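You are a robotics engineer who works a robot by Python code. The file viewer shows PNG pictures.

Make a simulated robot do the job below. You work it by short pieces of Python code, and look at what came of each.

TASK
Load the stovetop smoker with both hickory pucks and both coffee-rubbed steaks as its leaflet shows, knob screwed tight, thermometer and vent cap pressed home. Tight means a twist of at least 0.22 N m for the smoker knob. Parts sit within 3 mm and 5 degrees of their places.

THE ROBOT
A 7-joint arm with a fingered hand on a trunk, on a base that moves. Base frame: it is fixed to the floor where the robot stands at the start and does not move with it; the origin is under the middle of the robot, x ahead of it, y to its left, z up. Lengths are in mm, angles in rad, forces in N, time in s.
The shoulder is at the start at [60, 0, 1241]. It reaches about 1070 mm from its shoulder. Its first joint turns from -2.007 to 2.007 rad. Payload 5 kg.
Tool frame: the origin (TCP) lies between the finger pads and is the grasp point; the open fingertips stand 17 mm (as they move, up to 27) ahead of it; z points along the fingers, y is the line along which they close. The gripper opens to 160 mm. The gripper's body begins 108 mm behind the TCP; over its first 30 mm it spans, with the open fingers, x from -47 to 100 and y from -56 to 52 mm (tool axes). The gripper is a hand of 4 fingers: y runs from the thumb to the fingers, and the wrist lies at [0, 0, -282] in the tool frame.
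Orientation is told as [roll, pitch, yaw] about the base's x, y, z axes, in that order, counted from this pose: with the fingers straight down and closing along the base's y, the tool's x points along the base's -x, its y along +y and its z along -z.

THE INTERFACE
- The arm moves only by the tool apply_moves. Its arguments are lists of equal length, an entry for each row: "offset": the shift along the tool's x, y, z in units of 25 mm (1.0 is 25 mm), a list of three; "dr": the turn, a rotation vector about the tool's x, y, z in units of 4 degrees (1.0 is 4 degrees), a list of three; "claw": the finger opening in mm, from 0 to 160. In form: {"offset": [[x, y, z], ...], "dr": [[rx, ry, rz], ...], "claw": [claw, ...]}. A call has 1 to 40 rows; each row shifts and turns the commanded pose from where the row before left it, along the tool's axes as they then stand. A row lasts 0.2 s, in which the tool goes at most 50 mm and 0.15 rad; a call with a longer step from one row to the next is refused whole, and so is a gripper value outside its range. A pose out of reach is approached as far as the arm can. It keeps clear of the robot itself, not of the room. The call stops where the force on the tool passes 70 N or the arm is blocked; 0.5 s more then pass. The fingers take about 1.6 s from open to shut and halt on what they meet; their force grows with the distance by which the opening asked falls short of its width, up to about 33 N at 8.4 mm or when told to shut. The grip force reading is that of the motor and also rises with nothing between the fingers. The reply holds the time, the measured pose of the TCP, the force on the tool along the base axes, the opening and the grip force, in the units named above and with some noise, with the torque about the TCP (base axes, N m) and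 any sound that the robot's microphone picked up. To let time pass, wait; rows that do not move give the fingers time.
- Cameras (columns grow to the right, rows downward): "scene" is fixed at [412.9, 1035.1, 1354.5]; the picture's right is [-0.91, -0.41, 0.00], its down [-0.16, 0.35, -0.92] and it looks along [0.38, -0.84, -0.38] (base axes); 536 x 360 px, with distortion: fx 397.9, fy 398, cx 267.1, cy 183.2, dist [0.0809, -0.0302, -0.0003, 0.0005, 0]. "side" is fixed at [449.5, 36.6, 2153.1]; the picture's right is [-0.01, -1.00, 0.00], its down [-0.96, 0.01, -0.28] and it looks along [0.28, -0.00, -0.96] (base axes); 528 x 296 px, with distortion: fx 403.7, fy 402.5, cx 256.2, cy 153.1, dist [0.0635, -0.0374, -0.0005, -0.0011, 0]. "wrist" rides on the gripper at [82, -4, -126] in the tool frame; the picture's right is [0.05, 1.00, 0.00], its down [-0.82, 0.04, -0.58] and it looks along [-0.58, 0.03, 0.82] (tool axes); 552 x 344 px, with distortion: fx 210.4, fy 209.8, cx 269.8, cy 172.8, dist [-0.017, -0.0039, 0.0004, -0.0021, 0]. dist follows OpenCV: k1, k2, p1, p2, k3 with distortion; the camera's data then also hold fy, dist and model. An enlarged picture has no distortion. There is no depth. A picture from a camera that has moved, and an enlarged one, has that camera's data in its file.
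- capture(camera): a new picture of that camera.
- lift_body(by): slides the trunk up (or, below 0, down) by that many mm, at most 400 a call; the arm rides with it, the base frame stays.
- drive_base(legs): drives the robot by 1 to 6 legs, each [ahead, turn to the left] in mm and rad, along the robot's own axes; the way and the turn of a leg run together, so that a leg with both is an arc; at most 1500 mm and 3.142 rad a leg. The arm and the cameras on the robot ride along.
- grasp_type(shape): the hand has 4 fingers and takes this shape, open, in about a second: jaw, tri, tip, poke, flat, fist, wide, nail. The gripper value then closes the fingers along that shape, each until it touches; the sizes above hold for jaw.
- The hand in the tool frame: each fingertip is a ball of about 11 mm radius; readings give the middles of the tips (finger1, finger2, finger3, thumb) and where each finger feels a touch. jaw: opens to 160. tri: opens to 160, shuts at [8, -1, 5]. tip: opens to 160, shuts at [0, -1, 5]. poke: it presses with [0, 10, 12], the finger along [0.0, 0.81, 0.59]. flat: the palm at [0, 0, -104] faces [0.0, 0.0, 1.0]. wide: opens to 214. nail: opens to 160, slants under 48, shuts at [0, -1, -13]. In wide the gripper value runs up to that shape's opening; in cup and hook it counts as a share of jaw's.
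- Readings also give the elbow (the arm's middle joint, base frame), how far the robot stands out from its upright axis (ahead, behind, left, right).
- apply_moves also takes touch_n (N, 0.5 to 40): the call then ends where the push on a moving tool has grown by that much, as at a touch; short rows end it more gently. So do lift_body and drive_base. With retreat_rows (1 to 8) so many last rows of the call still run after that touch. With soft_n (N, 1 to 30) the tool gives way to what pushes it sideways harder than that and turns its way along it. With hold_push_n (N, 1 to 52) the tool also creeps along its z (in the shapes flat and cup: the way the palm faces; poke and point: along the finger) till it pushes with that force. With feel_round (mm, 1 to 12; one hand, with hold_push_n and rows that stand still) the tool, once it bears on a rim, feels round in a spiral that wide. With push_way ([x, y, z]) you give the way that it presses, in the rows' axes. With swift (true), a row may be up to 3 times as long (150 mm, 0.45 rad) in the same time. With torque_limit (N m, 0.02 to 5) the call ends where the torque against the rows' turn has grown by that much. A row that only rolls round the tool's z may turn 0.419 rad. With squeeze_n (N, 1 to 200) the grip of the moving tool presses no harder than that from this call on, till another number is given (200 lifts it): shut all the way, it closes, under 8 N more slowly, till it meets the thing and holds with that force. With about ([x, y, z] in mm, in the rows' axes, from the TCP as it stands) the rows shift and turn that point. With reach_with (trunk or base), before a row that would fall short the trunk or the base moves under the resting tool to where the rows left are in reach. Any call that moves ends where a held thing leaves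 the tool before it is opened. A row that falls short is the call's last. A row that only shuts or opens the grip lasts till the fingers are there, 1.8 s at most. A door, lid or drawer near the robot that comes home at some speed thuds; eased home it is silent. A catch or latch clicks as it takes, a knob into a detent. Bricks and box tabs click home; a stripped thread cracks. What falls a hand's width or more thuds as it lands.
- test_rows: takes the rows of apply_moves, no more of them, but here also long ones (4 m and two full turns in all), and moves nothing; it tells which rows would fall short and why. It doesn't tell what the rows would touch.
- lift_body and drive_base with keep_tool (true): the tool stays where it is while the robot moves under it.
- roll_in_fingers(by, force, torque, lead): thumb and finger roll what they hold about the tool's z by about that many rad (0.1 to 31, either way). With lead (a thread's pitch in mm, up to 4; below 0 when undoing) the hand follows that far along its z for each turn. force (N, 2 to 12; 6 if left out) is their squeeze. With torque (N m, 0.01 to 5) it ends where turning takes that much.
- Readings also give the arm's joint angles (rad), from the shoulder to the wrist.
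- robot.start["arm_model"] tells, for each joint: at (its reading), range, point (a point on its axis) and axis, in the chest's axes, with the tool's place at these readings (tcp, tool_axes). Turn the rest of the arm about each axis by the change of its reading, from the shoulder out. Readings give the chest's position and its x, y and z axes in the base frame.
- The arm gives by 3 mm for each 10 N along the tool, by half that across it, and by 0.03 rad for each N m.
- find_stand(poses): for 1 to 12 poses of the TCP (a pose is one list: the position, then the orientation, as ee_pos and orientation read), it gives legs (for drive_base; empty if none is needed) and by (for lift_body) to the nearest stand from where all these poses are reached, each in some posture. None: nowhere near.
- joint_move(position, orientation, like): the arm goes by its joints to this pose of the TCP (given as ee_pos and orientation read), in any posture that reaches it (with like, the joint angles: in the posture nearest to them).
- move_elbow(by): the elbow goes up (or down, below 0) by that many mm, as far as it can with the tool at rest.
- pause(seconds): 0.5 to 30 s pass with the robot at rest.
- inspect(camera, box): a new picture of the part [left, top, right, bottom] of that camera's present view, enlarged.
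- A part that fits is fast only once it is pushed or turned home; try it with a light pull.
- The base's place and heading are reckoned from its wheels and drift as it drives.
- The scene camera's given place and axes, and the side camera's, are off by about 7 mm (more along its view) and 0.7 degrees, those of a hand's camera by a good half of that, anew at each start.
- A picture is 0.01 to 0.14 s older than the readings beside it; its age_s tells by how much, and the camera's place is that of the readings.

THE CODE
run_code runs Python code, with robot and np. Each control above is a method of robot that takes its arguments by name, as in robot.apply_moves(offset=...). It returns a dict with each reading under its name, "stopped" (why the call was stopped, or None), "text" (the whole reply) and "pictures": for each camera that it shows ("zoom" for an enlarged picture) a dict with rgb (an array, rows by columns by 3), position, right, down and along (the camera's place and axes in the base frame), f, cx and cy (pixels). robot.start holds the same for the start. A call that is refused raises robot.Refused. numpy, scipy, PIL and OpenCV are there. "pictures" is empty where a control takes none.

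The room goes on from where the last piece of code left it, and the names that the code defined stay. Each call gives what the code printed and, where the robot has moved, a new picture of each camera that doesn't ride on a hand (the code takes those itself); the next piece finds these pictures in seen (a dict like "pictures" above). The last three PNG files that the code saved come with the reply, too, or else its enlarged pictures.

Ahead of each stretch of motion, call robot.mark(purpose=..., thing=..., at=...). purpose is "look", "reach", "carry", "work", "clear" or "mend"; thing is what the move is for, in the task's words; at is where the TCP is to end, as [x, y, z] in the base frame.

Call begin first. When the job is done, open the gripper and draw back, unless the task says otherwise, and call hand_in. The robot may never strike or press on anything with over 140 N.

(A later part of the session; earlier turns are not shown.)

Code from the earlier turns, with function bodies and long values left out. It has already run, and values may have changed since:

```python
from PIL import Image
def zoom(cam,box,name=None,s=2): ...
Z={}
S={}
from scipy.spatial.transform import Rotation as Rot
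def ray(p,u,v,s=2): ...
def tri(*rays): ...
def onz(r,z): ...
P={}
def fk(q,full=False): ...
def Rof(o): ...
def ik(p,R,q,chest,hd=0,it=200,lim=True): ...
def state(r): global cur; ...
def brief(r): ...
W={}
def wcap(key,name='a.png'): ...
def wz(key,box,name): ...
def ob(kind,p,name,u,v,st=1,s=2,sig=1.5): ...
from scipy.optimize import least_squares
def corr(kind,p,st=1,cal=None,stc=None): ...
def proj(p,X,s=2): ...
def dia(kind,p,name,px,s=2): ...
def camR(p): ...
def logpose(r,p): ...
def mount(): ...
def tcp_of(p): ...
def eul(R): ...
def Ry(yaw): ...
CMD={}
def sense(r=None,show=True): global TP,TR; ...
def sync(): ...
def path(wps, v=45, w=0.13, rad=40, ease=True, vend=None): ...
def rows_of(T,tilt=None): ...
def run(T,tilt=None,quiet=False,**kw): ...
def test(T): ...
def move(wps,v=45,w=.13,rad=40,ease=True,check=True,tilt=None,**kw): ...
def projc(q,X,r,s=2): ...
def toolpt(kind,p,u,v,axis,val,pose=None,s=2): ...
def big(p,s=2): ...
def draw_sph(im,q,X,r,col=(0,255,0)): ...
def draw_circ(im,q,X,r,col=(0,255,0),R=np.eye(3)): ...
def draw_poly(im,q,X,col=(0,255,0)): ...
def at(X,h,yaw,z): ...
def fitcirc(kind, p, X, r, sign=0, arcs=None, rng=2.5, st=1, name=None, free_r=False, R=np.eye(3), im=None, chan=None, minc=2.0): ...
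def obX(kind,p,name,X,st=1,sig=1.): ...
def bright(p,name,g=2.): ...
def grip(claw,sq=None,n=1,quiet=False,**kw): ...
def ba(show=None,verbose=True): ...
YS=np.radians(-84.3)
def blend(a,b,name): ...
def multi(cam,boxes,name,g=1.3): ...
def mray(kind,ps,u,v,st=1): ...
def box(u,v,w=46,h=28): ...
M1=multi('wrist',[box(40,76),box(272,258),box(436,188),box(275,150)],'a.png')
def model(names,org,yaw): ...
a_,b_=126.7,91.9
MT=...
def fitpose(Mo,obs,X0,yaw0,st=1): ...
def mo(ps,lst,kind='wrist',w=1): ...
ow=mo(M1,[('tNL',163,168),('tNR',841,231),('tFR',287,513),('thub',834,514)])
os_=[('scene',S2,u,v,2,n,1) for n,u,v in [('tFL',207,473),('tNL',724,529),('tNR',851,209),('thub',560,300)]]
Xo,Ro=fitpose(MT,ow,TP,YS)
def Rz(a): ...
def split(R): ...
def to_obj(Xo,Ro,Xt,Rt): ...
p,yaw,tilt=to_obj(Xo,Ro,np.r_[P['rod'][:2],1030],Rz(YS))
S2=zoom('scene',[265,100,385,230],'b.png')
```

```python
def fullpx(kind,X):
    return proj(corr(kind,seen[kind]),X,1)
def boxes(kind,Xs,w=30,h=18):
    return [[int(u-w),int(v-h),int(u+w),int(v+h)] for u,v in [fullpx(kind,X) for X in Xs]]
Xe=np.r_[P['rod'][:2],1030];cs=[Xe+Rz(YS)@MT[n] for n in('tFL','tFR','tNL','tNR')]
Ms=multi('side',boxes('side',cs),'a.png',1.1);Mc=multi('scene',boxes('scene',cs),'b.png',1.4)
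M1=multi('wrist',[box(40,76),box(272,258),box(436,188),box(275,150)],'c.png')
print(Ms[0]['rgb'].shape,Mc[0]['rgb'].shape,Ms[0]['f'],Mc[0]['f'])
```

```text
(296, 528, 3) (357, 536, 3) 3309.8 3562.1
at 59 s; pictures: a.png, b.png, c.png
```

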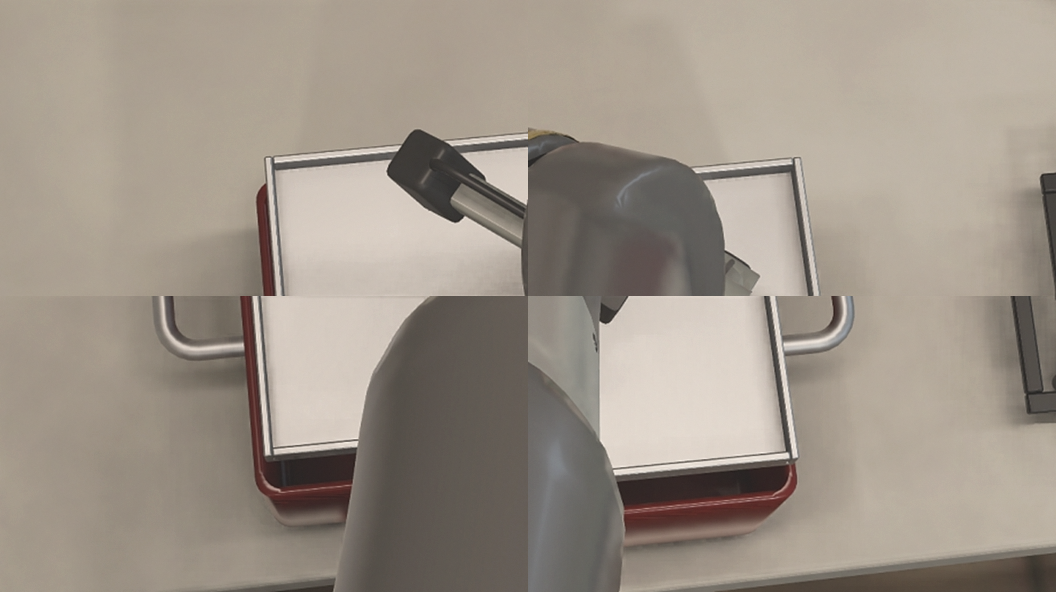

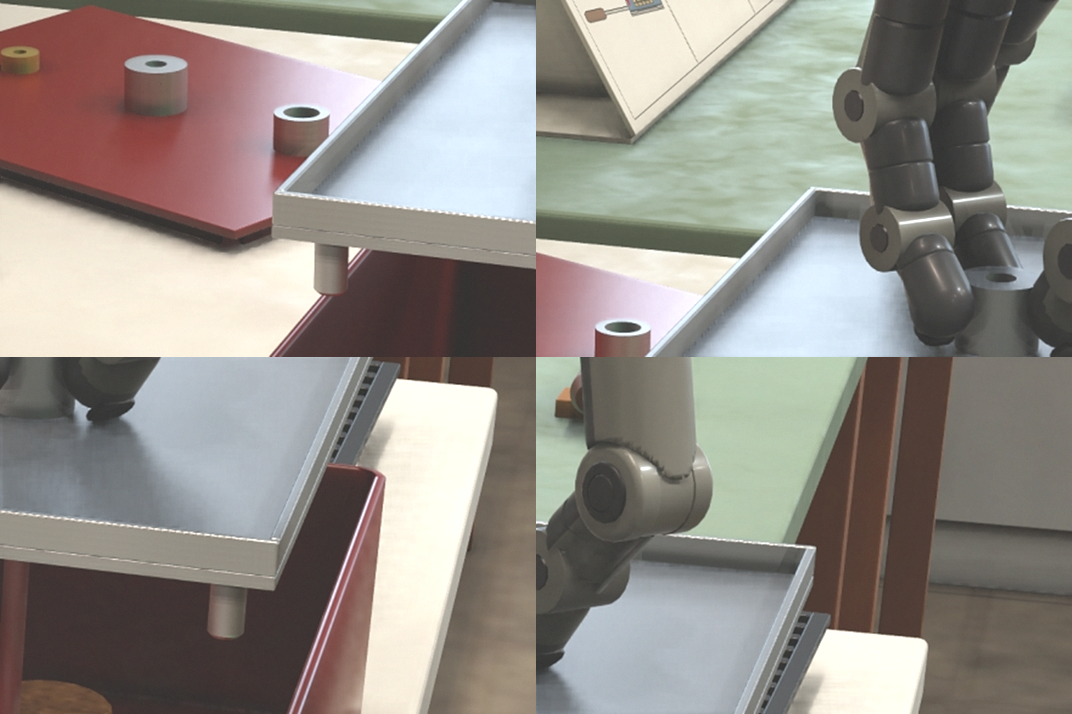

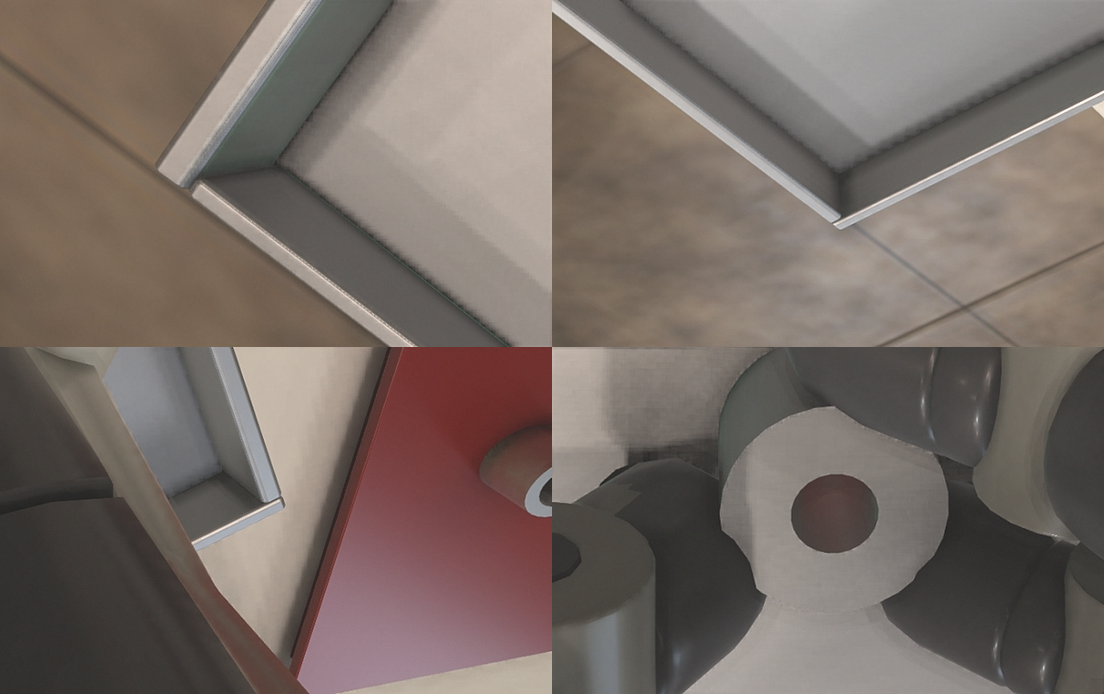

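```python
o1=mo(Ms,[('tFL',264,156.5),('tFR',800.5,157),('tNL',265,459),('tNR',798,459)],'side')
o2=mo(Mc,[('tFL',273,193),('tFR',811,187),('tNL',277,543),('tNR',816,547),('thub',1002,277)],'scene')
ow=mo(M1,[('tNL',156,166),('tNR',841,230),('tFR',285,506),('thub',835,513.5)])
Xo,Ro=fitpose(MT,ow,TP,YS);Xf,Rf=fitpose(MT,o1+o2,TP,YS)
rodF,e=tri(ray(corr('side',Z['base']),520,271),ray(corr('scene',S['base']),565,161));print('rod fixed',rodF,e,'BA',P['rod'])
print('bore bottom wrist',Xo+Ro@[0,0,-25],'fixed',Xf+Rf@[0,0,-25])
# smoker yaw in side camera
q=corr('side',Z['base']);a=onz(ray(q,379.5,337),867.6);b=onz(ray(q,647,310.5),867.6);print('ring yaw side',np.degrees(np.arctan2(*(b-a)[1::-1])),(a+b)/2)
```

```text
pos [ 698.37    1.21 1029.54] tilt x,y deg [0.08 0.25] yaw -84.6 res [-0.   0.2 -0.3  0.   0.1  0.   0.3 -0.3]
pos [ 695.5     0.44 1028.51] tilt x,y deg [-0.02  0.24] yaw -84.56 res [ 0.5  0.3 -0.4 -0.  -0.2 -1.2 -0.3 -0.4  0.6 -0.2  0.3 -0.3  0.5 -0.  -0.1 -0.   0.1  0.6]
rod fixed [697.72   0.72 992.77] [0.0, 0.0] BA [697.35   0.47 992.87]
bore bottom wrist [ 698.26    1.24 1004.54] fixed [ 695.4     0.43 1003.51]
ring yaw side -84.39802508540706 [697.13   0.75 867.6 ]
at 59 s; pictures: none, as the robot has not moved
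```

```python
G=zoom('scene',[312,135,348,190],None);im=big(G);q=corr('scene',G)
draw_poly(im,q,[np.r_[rodF[:2],900],np.r_[rodF[:2],1060]]);draw_circ(im,q,np.r_[rodF[:2],1029],5);draw_circ(im,q,np.r_[rodF[:2],1029],13);im.save('a.png')
fitpose(MT,o1,TP,YS);fitpose(MT,o2,TP,YS)
for n,a,b in zip(('tFL','tFR','tNL','tNR'),o1,o2): print(n,tri(ray(corr('side',a[1]),*a[2:5]),ray(corr('scene',b[1]),*b[2:5])))
```

```text
pos [ 694.32    0.06 1031.17] tilt x,y deg [ 0.79 -0.59] yaw -84.39 res [-0.   0.1 -0.2 -0.2  0.1 -0.2  0.1  0.3]
pos [ 695.28    2.42 1029.13] tilt x,y deg [0.01 0.33] yaw -84.65 res [-0.  -0.1  0.1 -0.1  0.2 -0.1 -0.  -0.1 -0.2  0.5]
tFL (array([ 775.34,  135.79, 1016.25]), [0.1, 0.1])
tFR (array([ 799.23, -117.4 , 1015.86]), [0.2, 0.2])
tNL (array([ 591.63,  117.76, 1016.89]), [0.9, 0.9])
tNR (array([ 615.77, -134.67, 1016.98]), [0.1, 0.1])
at 59 s; pictures: a.png
```

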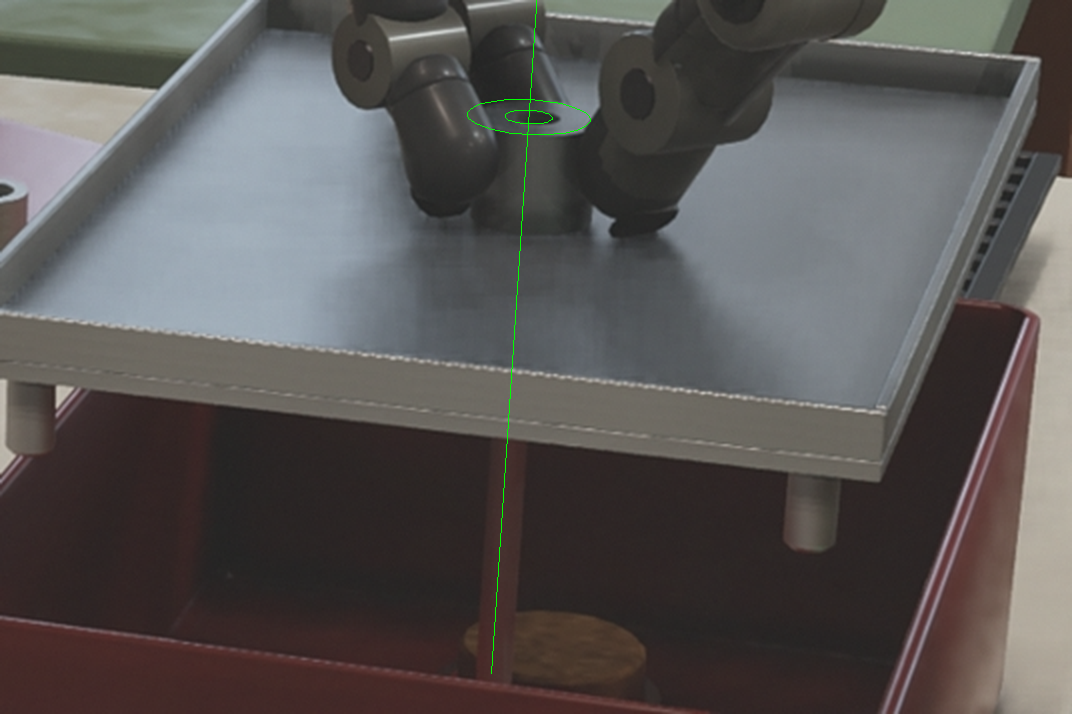

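```python
p=CMD['p']+[1.3,0,0]
r=move([(p+[0,0,-5],CMD['yaw']+.003,None),(p+[0,0,-28],CMD['yaw']+.003,None)],v=3,rad=2,ease=False,touch_n=3)
A=wz('t',[215,100,340,195],None);bright(A,'a.png',1.3);zoom('scene',[265,100,385,230],'b.png')
```

```text
t 61.6 pos [689.6, -8.0, 1002.5] ori [0.057, 0.038, -2.149] F [0.4, -0.5, -3.0] T [-0.01, 0.03, 0.01] w 10.1 ff 24.8 stop None
 q [0.119, 0.215, -0.225, 2.44, 0.009, 0.496, 0.197] tips [[30.2, 5.8, 6.2], [0.0, 17.9, 5.5], [-30.8, 95.0, 5.3], [-0.3, -17.4, 3.1]] chest [274.8, 24.7, 1241.4]
  {'touch': [[22.6, 4.0, 5.2], [3.9, 11.1, 5.8], None, [5.7, -10.2, 4.5]], "joints allow a turn about the tool's z of": [4.712, -4.189]}
cam-tcp [ 689.9   -8.  1001.8] [   59.    35. -2151.] minus cmd [-0.4  1.3 -0.4] [-6.  1. -1.]
at 62 s; pictures: scene, side, a.png, b.png
```

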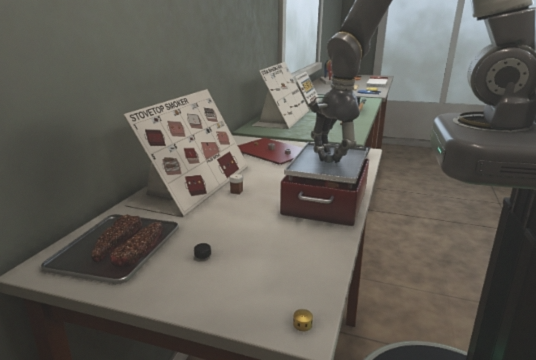

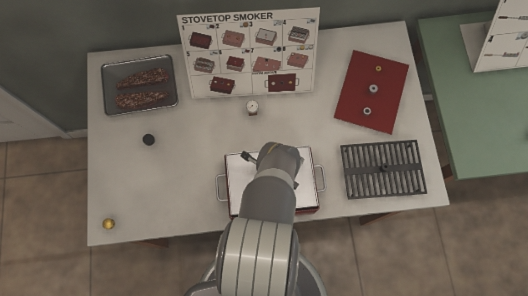

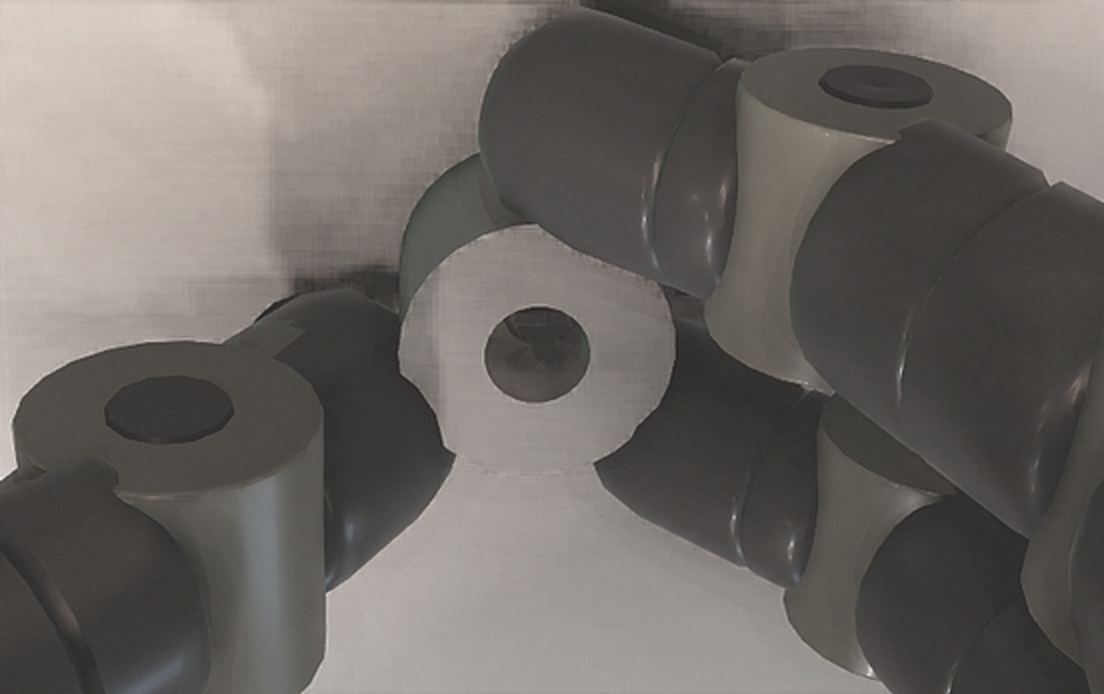

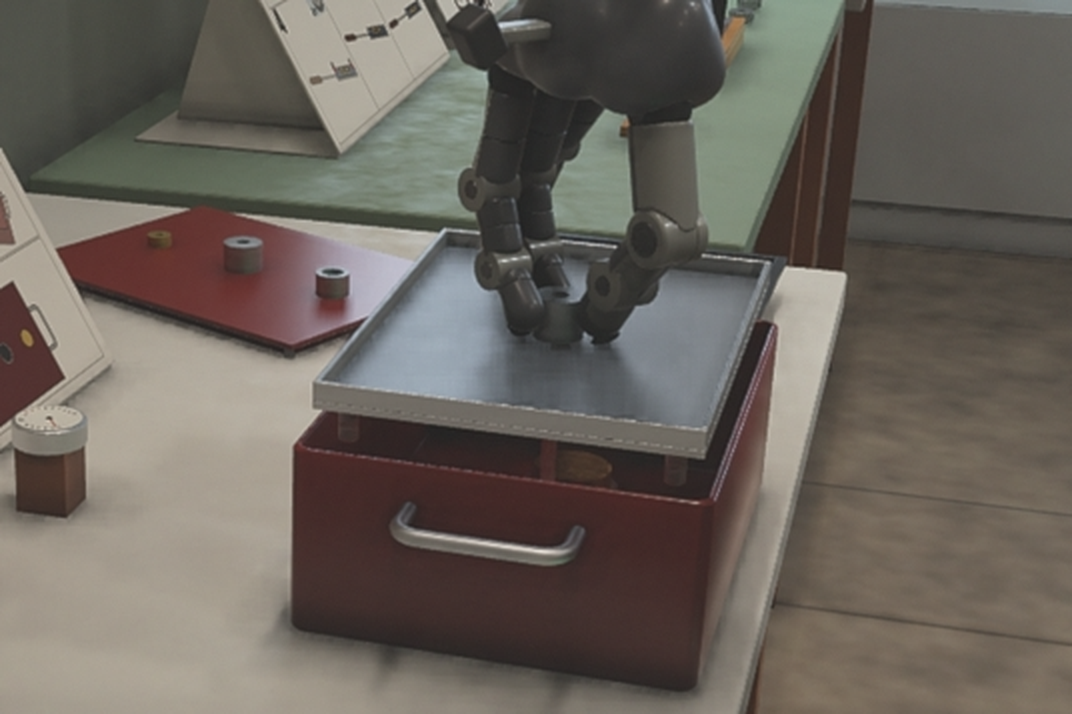

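```python
r=move([(CMD['p']+[0,0,-98],None,None)],v=5,ease=False,touch_n=4)
wcap('t','a.png');zoom('scene',[265,100,385,230],'b.png')
```

```text
t 65.9 pos [690.1, -7.9, 919.5] ori [0.057, 0.038, -2.149] F [0.2, -3.2, -4.6] T [-0.05, 0.03, -0.05] w 9.5 ff 24.6 stop stopped in row 19: the force on the tool changed by as much as was asked; the commanded pose now lies on the row's line, as far along as the tool got
 q [0.241, 0.454, -0.096, 2.44, 0.211, 0.216, 0.143] tips [[30.2, 5.8, 6.2], [0.0, 17.9, 5.5], [-30.8, 95.0, 5.3], [-0.3, -17.4, 3.1]] chest [275.1, 24.3, 1241.4]
  {'touch': [[23.1, 5.7, 4.8], [3.7, 11.5, 4.7], None, [6.3, -9.7, 4.2]], "joints allow a turn about the tool's z of": [4.014, -4.363], 'stopped in row 19': "the force on the tool changed by as much as was asked; the commanded pose now lies on the row's line, as far along as the tool got"}
cam-tcp [690.5  -7.9 919.5] [   59.    36. -2150.] minus cmd [ 0.1  1.4 15.3] [-5.  1. -0.]
STOPPED: stopped in row 19: the force on the tool changed by as much as was asked; the commanded pose now lies on the row's line, as far along as the tool got
at 66 s; pictures: scene, side, a.png, b.png
```

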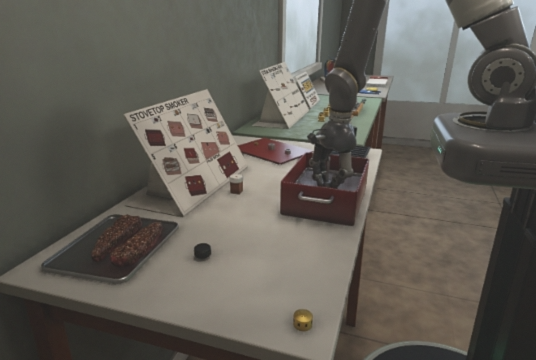

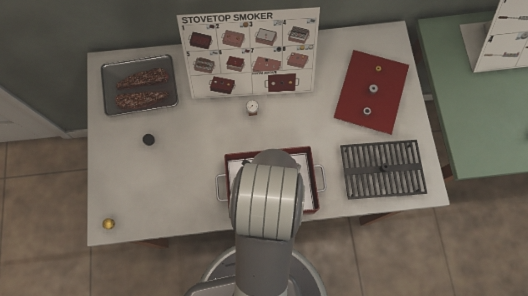

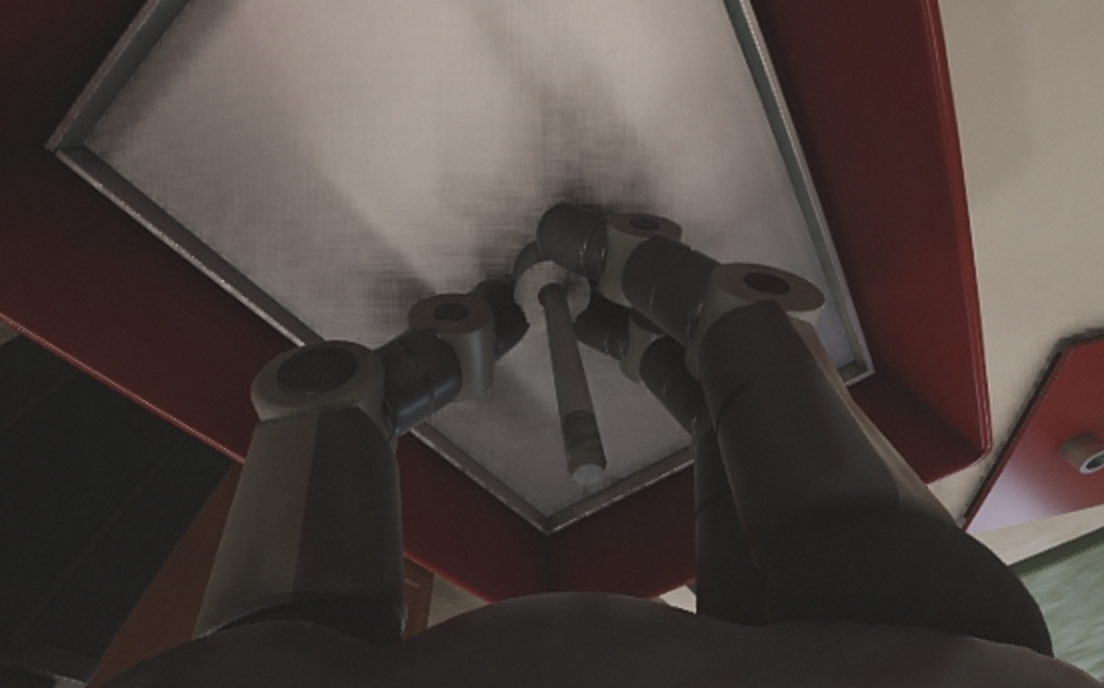

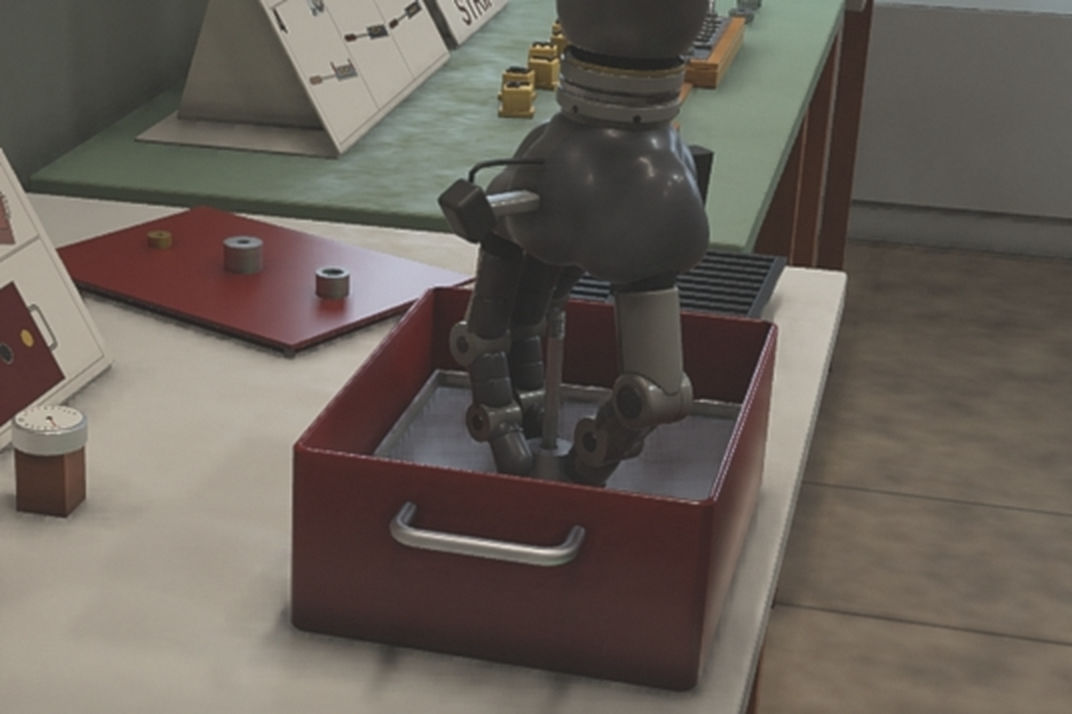

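```python
def run(T,tilt=None,quiet=False,**kw):
    rw,p,R,tl=rows_of(T,tilt);p0=CMD['p'].copy();bias=TP-p0;y0=CMD['yaw'];t0=CMD.get('tilt',np.zeros(3))
    r=state(robot.apply_moves(**rw,**kw))
    CMD.update(p=p,R=R,yaw=T[-1][3],claw=T[-1][4],tilt=tl)
    if not quiet: brief(r)
    sense(r,show=not quiet)
    if r['stopped']:
        if quiet: print('STOPPED:',r['stopped'])
        if "row's line" in r['stopped']:
            A=np.vstack([np.r_[p0,y0],T[:,:4]]);f=np.linspace(0,len(T),2000);D=np.array([np.interp(f,np.arange(len(A)),A[:,j]) for j in range(4)]).T
            e=eul(TR)[2];dy=(D[:,3]-e+np.pi)%(2*np.pi)-np.pi
            k=np.argmin(np.linalg.norm(D[:,:3]-TP,axis=1)**2+(30*dy)**2);tl=t0+(tl-t0)*f[k]/len(T)
            CMD.update(p=D[k,:3].copy(),yaw=D[k,3],tilt=tl,R=Ry(D[k,3])@Rot.from_rotvec(tl).as_matrix())
        else:
            CMD.update(p=TP.copy(),R=TR.copy());CMD['yaw'],CMD['tilt']=split(TR)
    return r
CMD['yaw']=yaw+.003;CMD['p']=np.r_[p[:2],919.7];CMD['R']=Ry(CMD['yaw'])@Rot.from_rotvec(CMD['tilt']).as_matrix()
r=move([(CMD['p']+[0,-1,-3],None,None),(CMD['p']+[0,-1,-17],None,None)],v=3,rad=1,ease=False,touch_n=5)
wcap('t','a.png')
```

```text
t 67.5 pos [689.9, -8.7, 908.3] ori [0.056, 0.039, -2.151] F [-0.7, -0.6, -2.1] T [0.0, 0.01, 0.01] w 9.5 ff 25.3 stop stopped in row 5: the force on the tool changed by as much as was asked; the commanded pose now lies on the row's line, as far along as the tool got
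 q [0.265, 0.485, -0.073, 2.436, 0.227, 0.183, 0.14] tips [[30.2, 5.8, 6.2], [0.0, 17.9, 5.5], [-30.8, 95.0, 5.3], [-0.3, -17.4, 3.1]] chest [274.8, 24.7, 1241.4]
  {'touch': [[23.1, 5.2, 4.6], [3.8, 12.0, 5.3], None, [5.7, -10.3, 4.1]], "joints allow a turn about the tool's z of": [4.014, -4.363], 'stopped in row 5': "the force on the tool changed by as much as was asked; the commanded pose now lies on the row's line, as far along as the tool got"}
cam-tcp [691.   -8.7 908.6] [   58.    38. -2149.] minus cmd [0.7 1.5 5.9] [-3. -1.  0.]
at 67 s; pictures: scene, side, a.png
```

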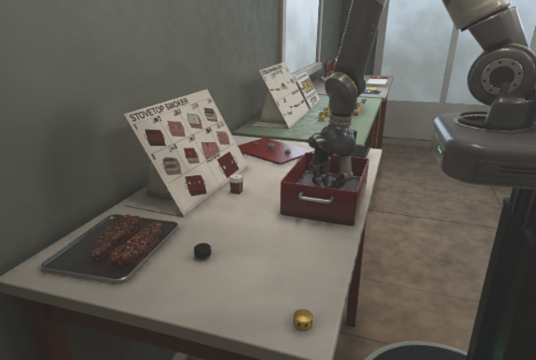

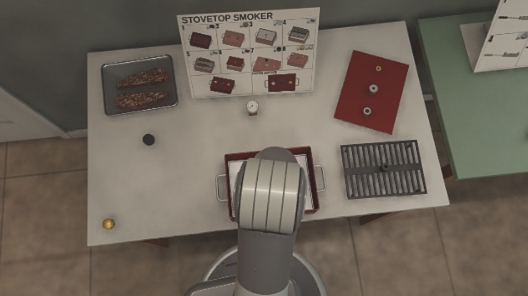

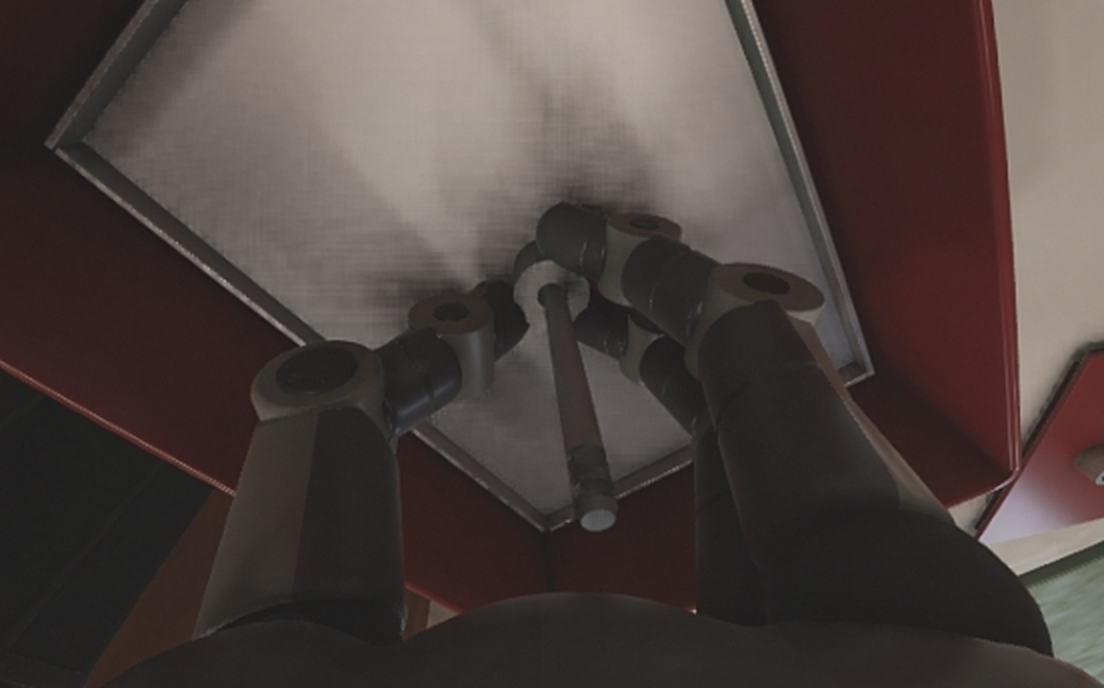

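```python
robot.mark(purpose='clear',thing='drip tray',at=[690,-9,1035])
r=grip(44,n=2);assert r['grip_width']>38
robot.mark(purpose='reach',thing='rack',at=[745,-372,917])
yr=CMD['yaw']-np.radians(1.35);Rt=Ry(yr)@Rot.from_rotvec(CMD['tilt']).as_matrix()
tg=P['rhub']-Rt@np.array([12,.5,1])+[0,0,36]
r=move([(CMD['p']+[0,0,160],None,50),(np.r_[tg[:2],1040],yr,54),(tg,yr,54)],v=42,rad=45)
A=wz('w12',[215,75,335,175],None)
X,rr=fitcirc('wrist',A,P['rhub'],4.8,1,rng=4,free_r=True,name='a.png',minc=.7);print(TR.T@(X-TP));wcap('w12f','b.png');Zt=zoom('side',[215,140,330,225],'c.png')
```

```text
t 69.2 pos [688.2, -8.5, 909.7] ori [0.053, 0.038, -2.15] F [-0.1, -0.1, 4.4] T [0.09, 0.18, 0.01] w 53.8 ff 0.1 stop None
 q [0.267, 0.483, -0.073, 2.436, 0.223, 0.192, 0.136] tips [[29.8, 33.2, 6.3], [0.3, 33.1, 5.9], [-29.6, 122.0, -11.4], [1.2, -43.2, 3.6]] chest [274.5, 24.7, 1241.5]
  {'mean force': [0.59, 0.47, 1.97], 'touch': [None, None, None, [-8.5, -49.0, 19.0]], "joints allow a turn about the tool's z of": [4.014, -4.363]}
cam-tcp [688.5  -8.4 910.5] [   53.    38. -2152.] minus cmd [-1.8  1.9  1.9] [-1.  4. -2.]
t 73.0 pos [741.7, -369.9, 950.8] ori [0.054, 0.037, -2.173] F [-0.7, 0.7, 1.1] T [-0.03, -0.01, 0.02] w 53.5 ff 0.1 stop None
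 q [0.77, 0.733, -0.309, 1.74, 0.197, 0.798, -0.714] tips [[30.2, 36.4, 6.6], [-1.0, 37.1, 5.3], [-29.8, 120.9, -12.7], [0.1, -38.7, 4.6]] chest [274.7, 24.6, 1241.4]
  {"joints allow a turn about the tool's z of": [4.887, -3.142]}
cam-tcp [ 743.6 -369.8  949.9] [   57.    39. -2175.] minus cmd [-1.4  1.7 -2.1] [-1.  0. -2.]
fit [ 756.43 -361.14  915.53] r 4.94 n 120 mad 0.0
[13.07  3.61 35.15]
at 73 s; pictures: scene, side, a.png, b.png, c.png
```

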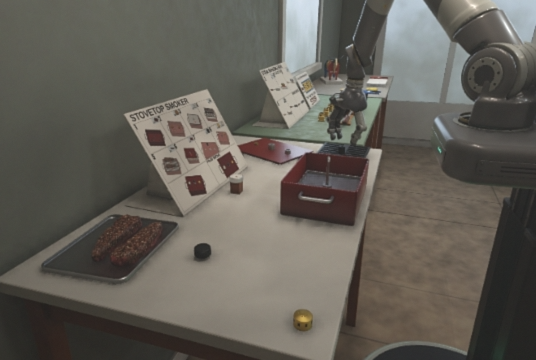

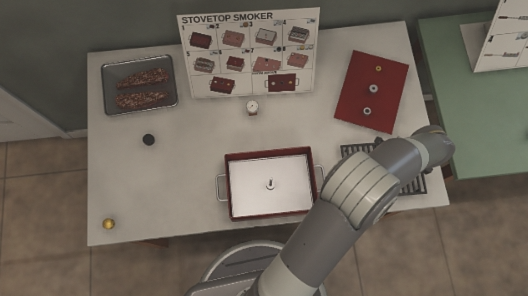

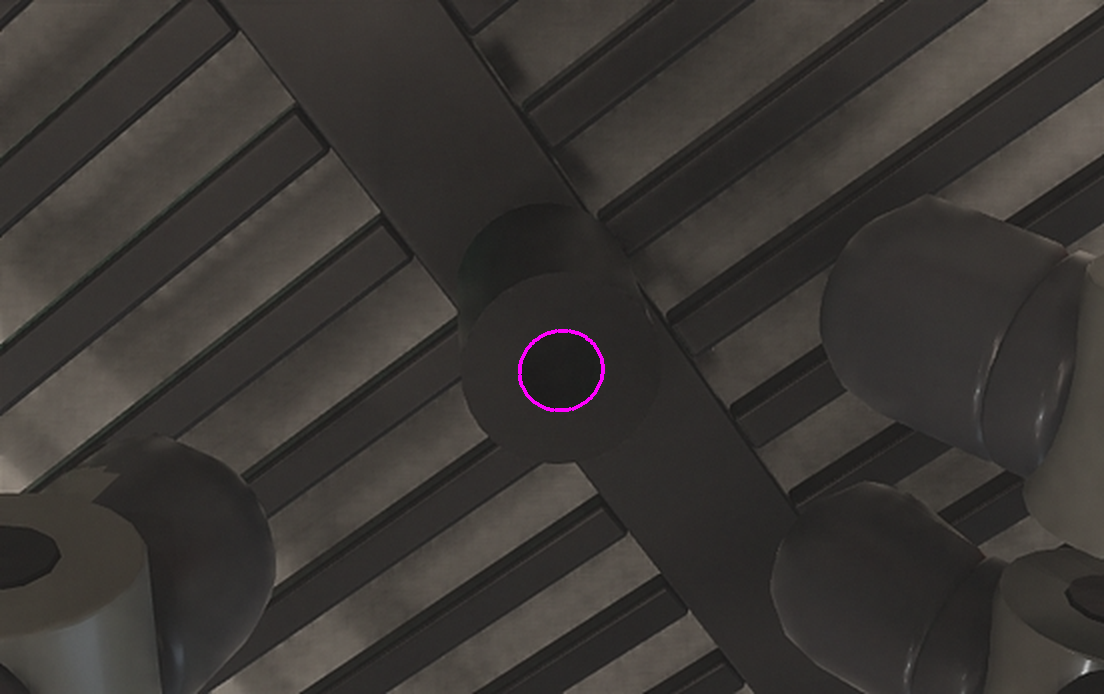

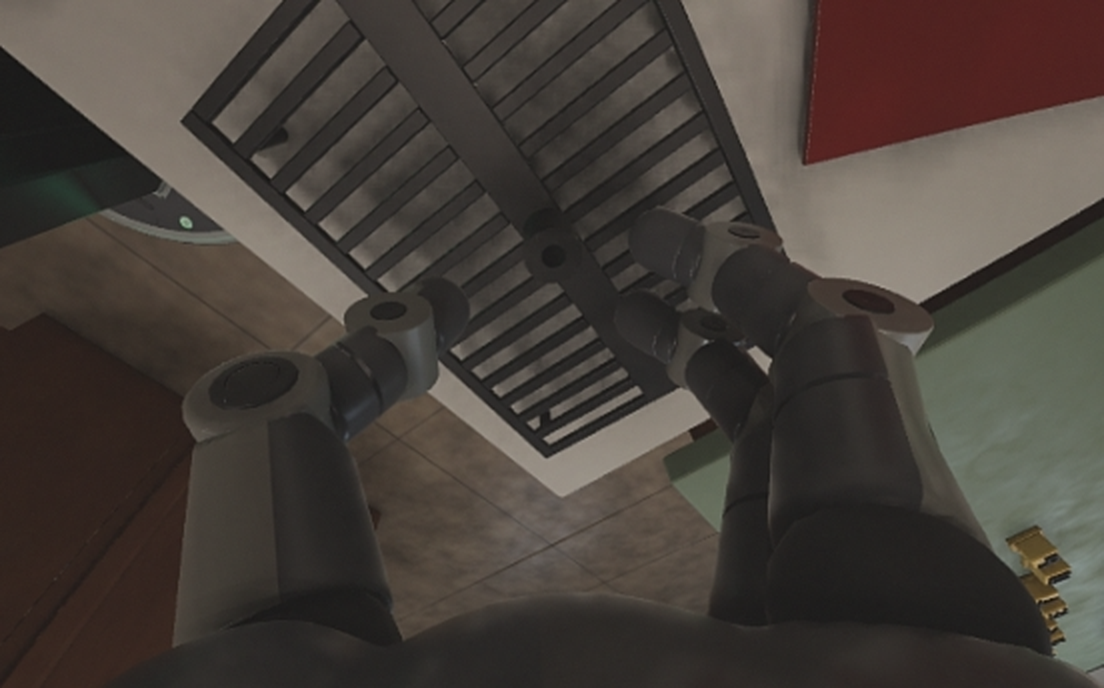

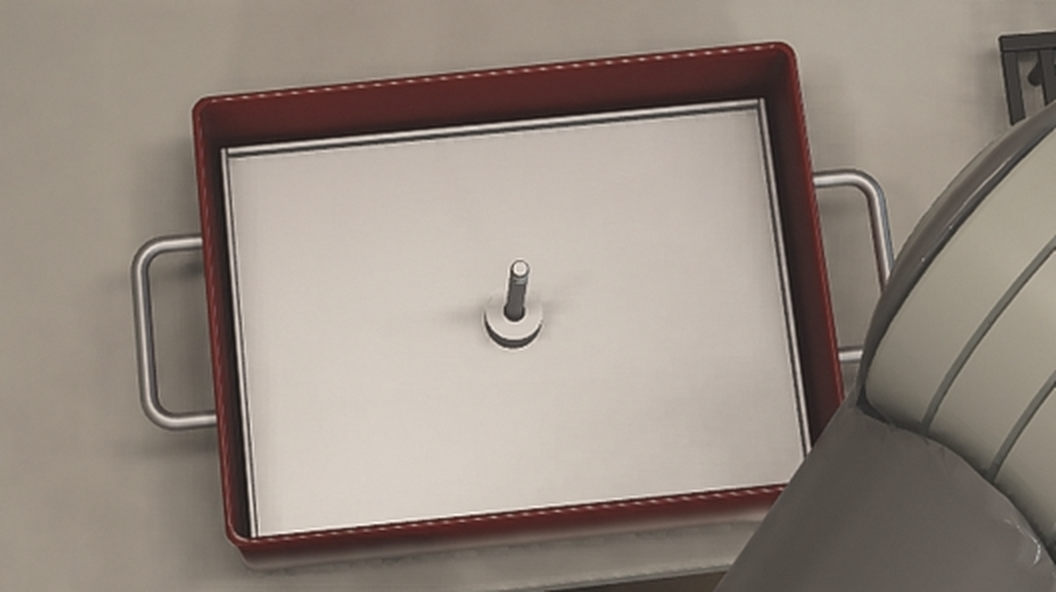

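```python
q=corr('wrist',W['w12f']);a=onz(ray(q,180,122),885.8);b=onz(ray(q,547,459),885.8);print(a,b,np.linalg.norm(b-a),np.degrees(np.arctan2(*(b-a)[1::-1])))
print('rod top now',onz(ray(corr('side',Zt),519,269),992.8),'tray hub',onz(ray(corr('side',Zt),514,314),907))
d=X-(TP+TR@np.array([12,.5,1.]));print(d)
r=move([(CMD['p']+d,None,42)],v=15)
r=grip(0,22,n=9)
A=wz('h4',[215,100,340,195],None);bright(A,'a.png',1.8)
wcap('r0',None)
```

```text
[ 658.82 -243.74  885.8 ] [ 676.85 -491.12  885.8 ] 248.0391665280425 -85.83132985087347
rod top now [697.16   0.71 992.8 ] tray hub [695.12   0.65 907.  ]
[  5.52  -0.88 -33.85]
t 74.5 pos [747.9, -371.0, 917.7] ori [0.054, 0.037, -2.173] F [-0.3, -0.4, -0.4] T [-0.02, -0.01, 0.0] w 40.9 ff 0.0 stop None
 q [0.785, 0.799, -0.284, 1.717, 0.234, 0.742, -0.71] tips [[29.9, 31.7, 6.0], [0.1, 31.6, 6.1], [-29.8, 120.9, -12.7], [-0.1, -33.4, 3.6]] chest [274.7, 24.5, 1241.4]
  {"joints allow a turn about the tool's z of": [4.538, -3.142]}
cam-tcp [ 747.7 -370.7  917.1] [   56.    39. -2174.] minus cmd [-2.9  1.8 -1.1] [-1.  1. -1.]
t 77.7 pos [747.7, -371.5, 917.2] ori [0.054, 0.037, -2.173] F [-1.8, 0.1, 0.8] T [-0.03, 0.02, 0.03] w 9.1 ff 16.7 stop None
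 q [0.785, 0.799, -0.284, 1.717, 0.234, 0.74, -0.71] tips [[30.4, 5.5, 3.9], [0.0, 16.7, 6.4], [-29.7, 99.6, 3.2], [0.4, -18.3, 2.9]] chest [274.7, 24.4, 1241.4]
  {'mean force': [-0.72, -0.3, -0.09], 'touch': [[22.2, 3.2, 3.4], [3.6, 9.7, 5.5], None, [6.3, -10.4, 3.7]], "joints allow a turn about the tool's z of": [4.538, -3.142]}
cam-tcp [ 748.1 -371.3  916.8] [   55.    37. -2173.] minus cmd [-2.4  1.1 -1.4] [-2.  3.  0.]
at 78 s; pictures: scene, side, a.png
```

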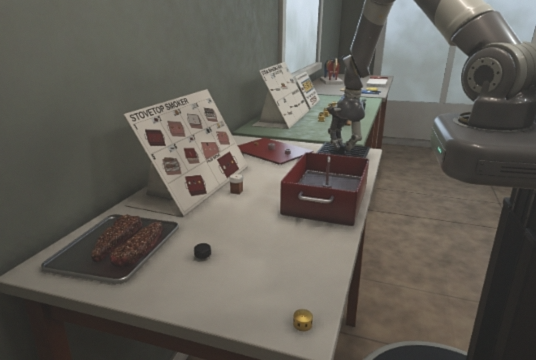

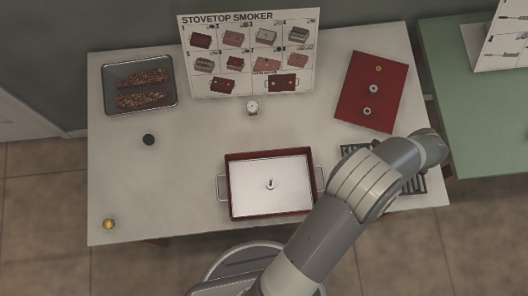

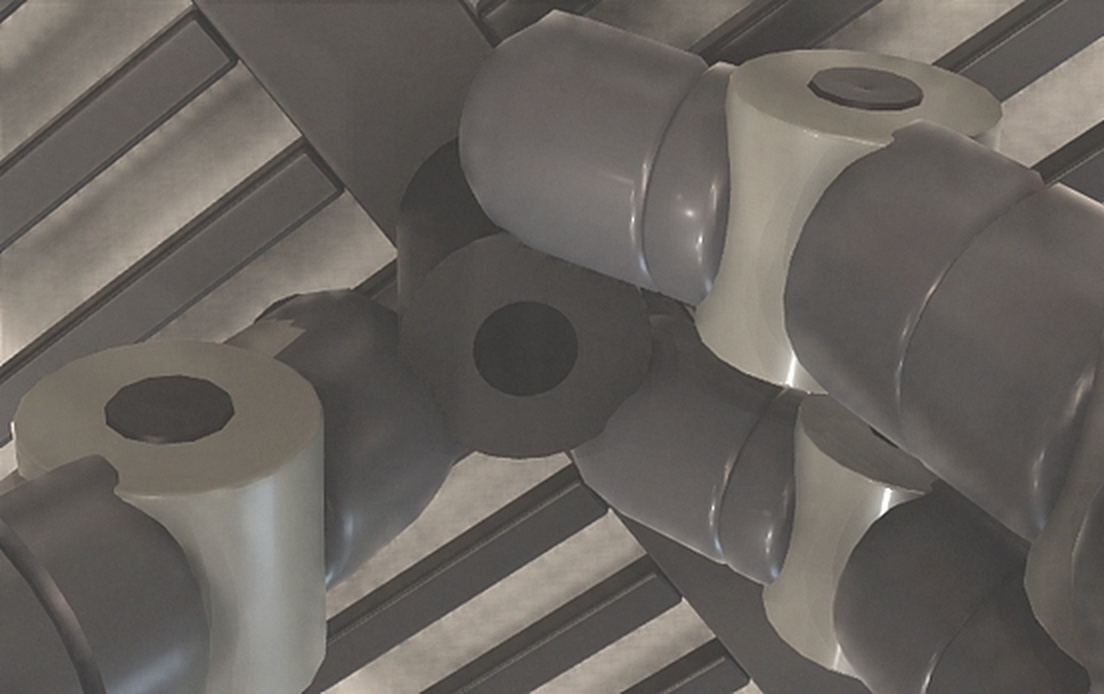

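```python
r=grip(0,22,n=3,quiet=True);print(r['finger_force'])
robot.mark(purpose='carry',thing='rack',at=[690,-9,945])
Xh,rr=fitcirc('wrist',A,TP+TR@[12,.5,1],4.95,1,rng=2,free_r=True,minc=.7);print(TR.T@(Xh-TP))
p,yaw,tilt=to_obj(Xh,Rz(np.radians(-85.75)),[699.3,.3,1041],Rz(YS));print(p,np.degrees(yaw),np.degrees(tilt))
r=move([(np.r_[CMD['p'][:2],1058],None,None),(p+[0,0,15],yaw,None),(p,yaw,None)],v=34,rad=50,tilt=tilt)
wcap('r1','a.png');S2=zoom('scene',[265,100,385,230],'b.png');blend(W['r0'],W['r1'],'c.png')
```

```text
15.7
fit [ 756.54 -360.71  916.3 ] r 4.93 n 120 mad 0.0
[13.47  0.89  1.08]
[ 693.55  -11.62 1042.86] -123.04903540287359 [-3.22  2.33  0.07]
t 82.2 pos [694.4, -11.2, 1041.0] ori [0.052, 0.039, -2.149] F [-0.2, -0.4, -7.4] T [-0.08, 0.07, -0.02] w 6.3 ff 21.6 stop None
 q [0.091, 0.12, -0.262, 2.407, -0.08, 0.648, 0.192] tips [[29.4, 4.1, 5.3], [0.2, 15.1, 6.8], [-30.6, 93.8, 5.2], [0.2, -15.4, 2.9]] chest [274.7, 24.7, 1241.8]
  {'touch': [[23.3, 2.2, 5.0], [4.2, 8.7, 6.4], None, [6.4, -9.1, 4.0]], "joints allow a turn about the tool's z of": [5.061, -3.316]}
cam-tcp [ 692.5  -10.9 1042. ] [   51.    40. -2150.] minus cmd [-1.   0.7 -0.9] [ 2.  5. -2.]
at 82 s; pictures: scene, side, a.png, b.png, c.png
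```

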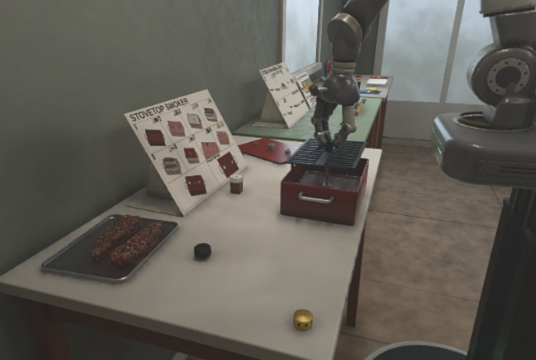

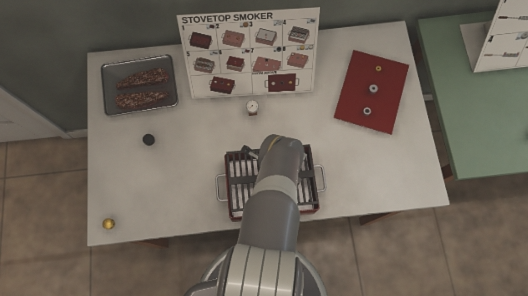

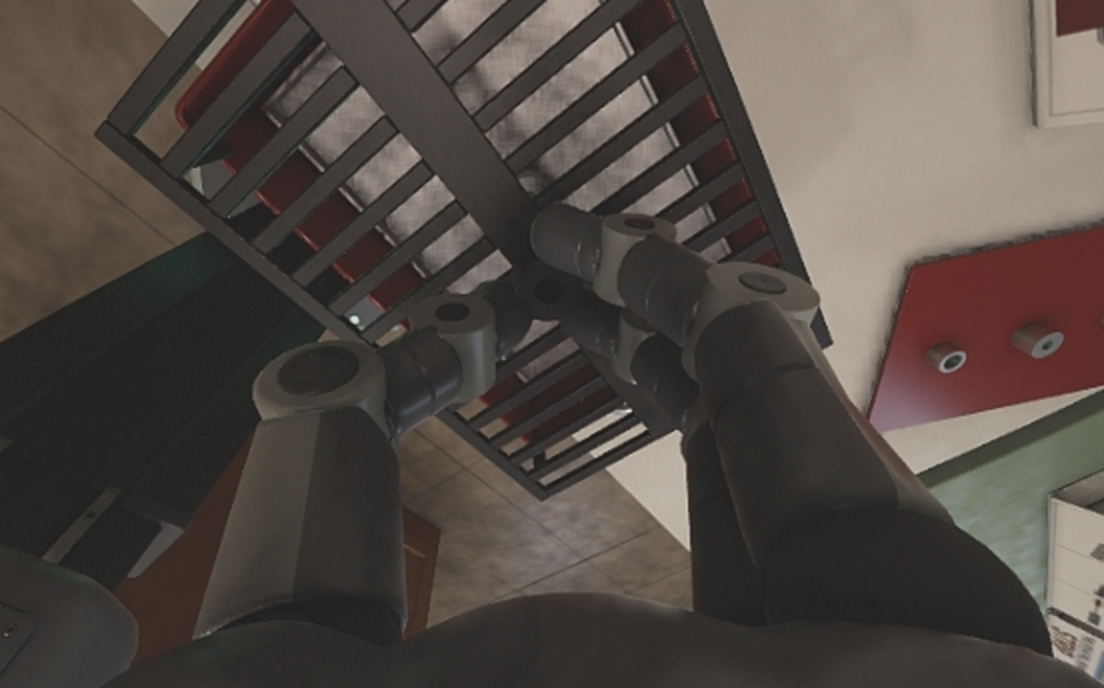

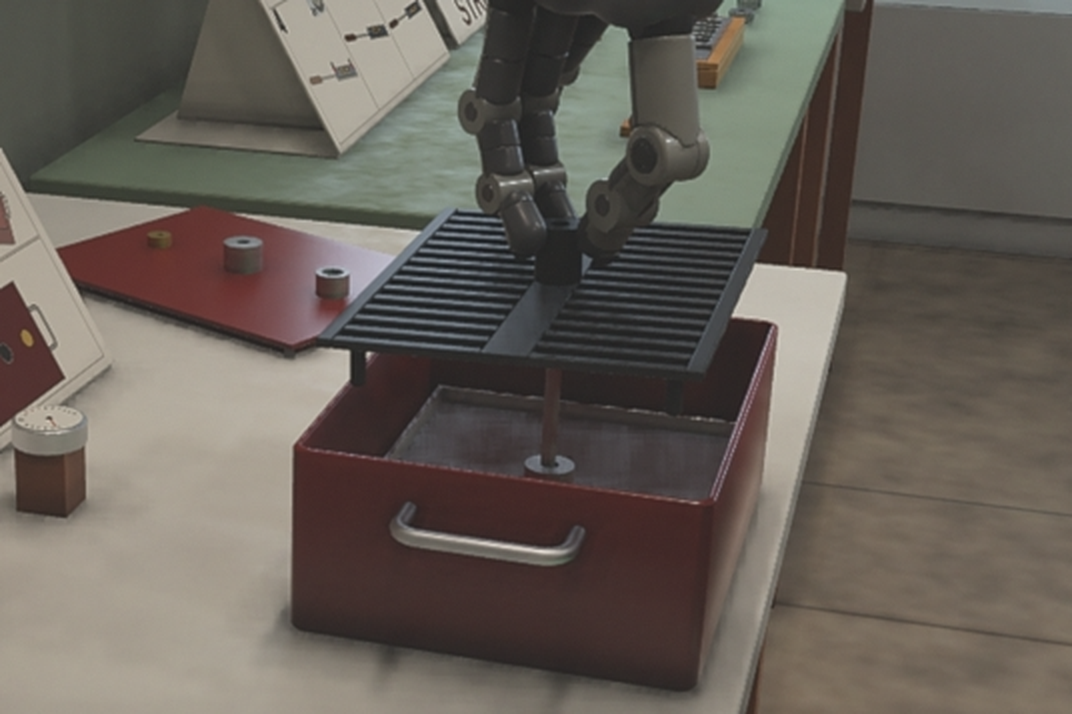

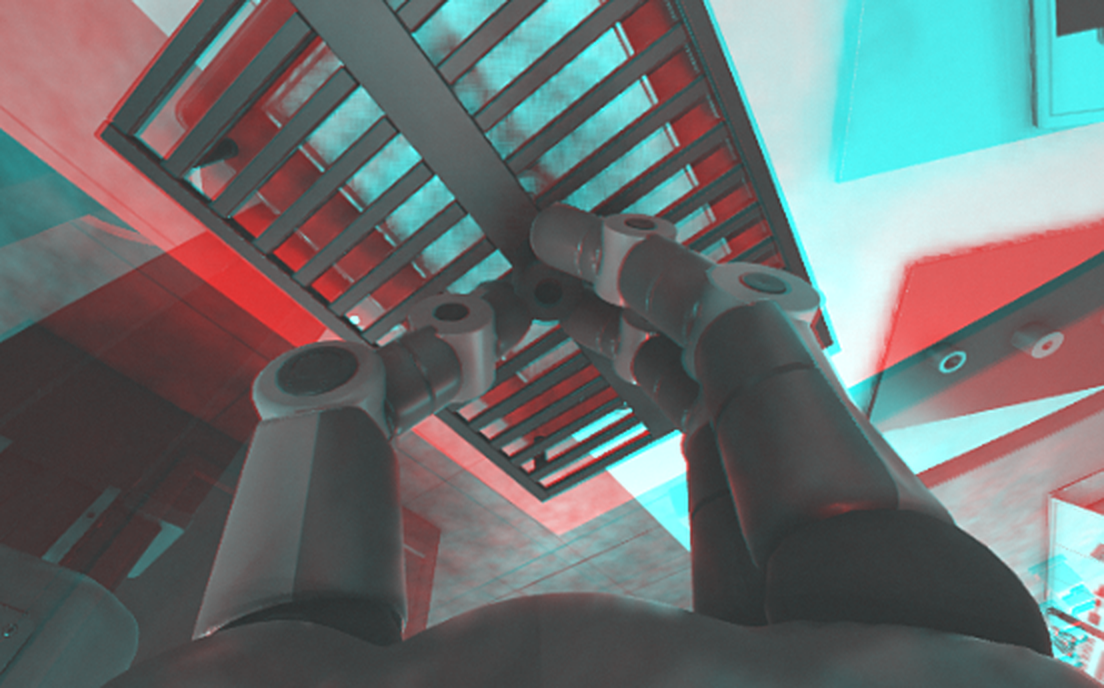

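```python
print(model(['rFL','rFR','rNL','rNR'],'rhub',np.radians(-85.65)))
a_,b_=124.8,89.7
MR={'FL':np.array([-a_,b_,-29.7]),'FR':np.array([a_,b_,-29.7]),'NL':np.array([-a_,-b_,-29.7]),'NR':np.array([a_,-b_,-29.7]),'hub':np.zeros(3)}
Xe=np.r_[P['rod'][:2],1041];cs=[Xe+Rz(YS)@MR[n] for n in('FL','FR','NL','NR')]
Ms=multi('side',boxes('side',cs),'a.png',1.4);Mc=multi('scene',boxes('scene',cs),'b.png',1.9)
M1=multi('wrist',[box(50,68),box(272,248),box(415,172),box(275,146)],'c.png',1.7)
```

```text
{'rFL': array([-124.91,   89.45,  -29.73]), 'rFR': array([124.51,  89.35, -29.75]), 'rNL': array([-125.78,  -89.73,  -29.73]), 'rNR': array([124.16, -89.56, -29.7 ])}
at 82 s; pictures: a.png, b.png, c.png
```

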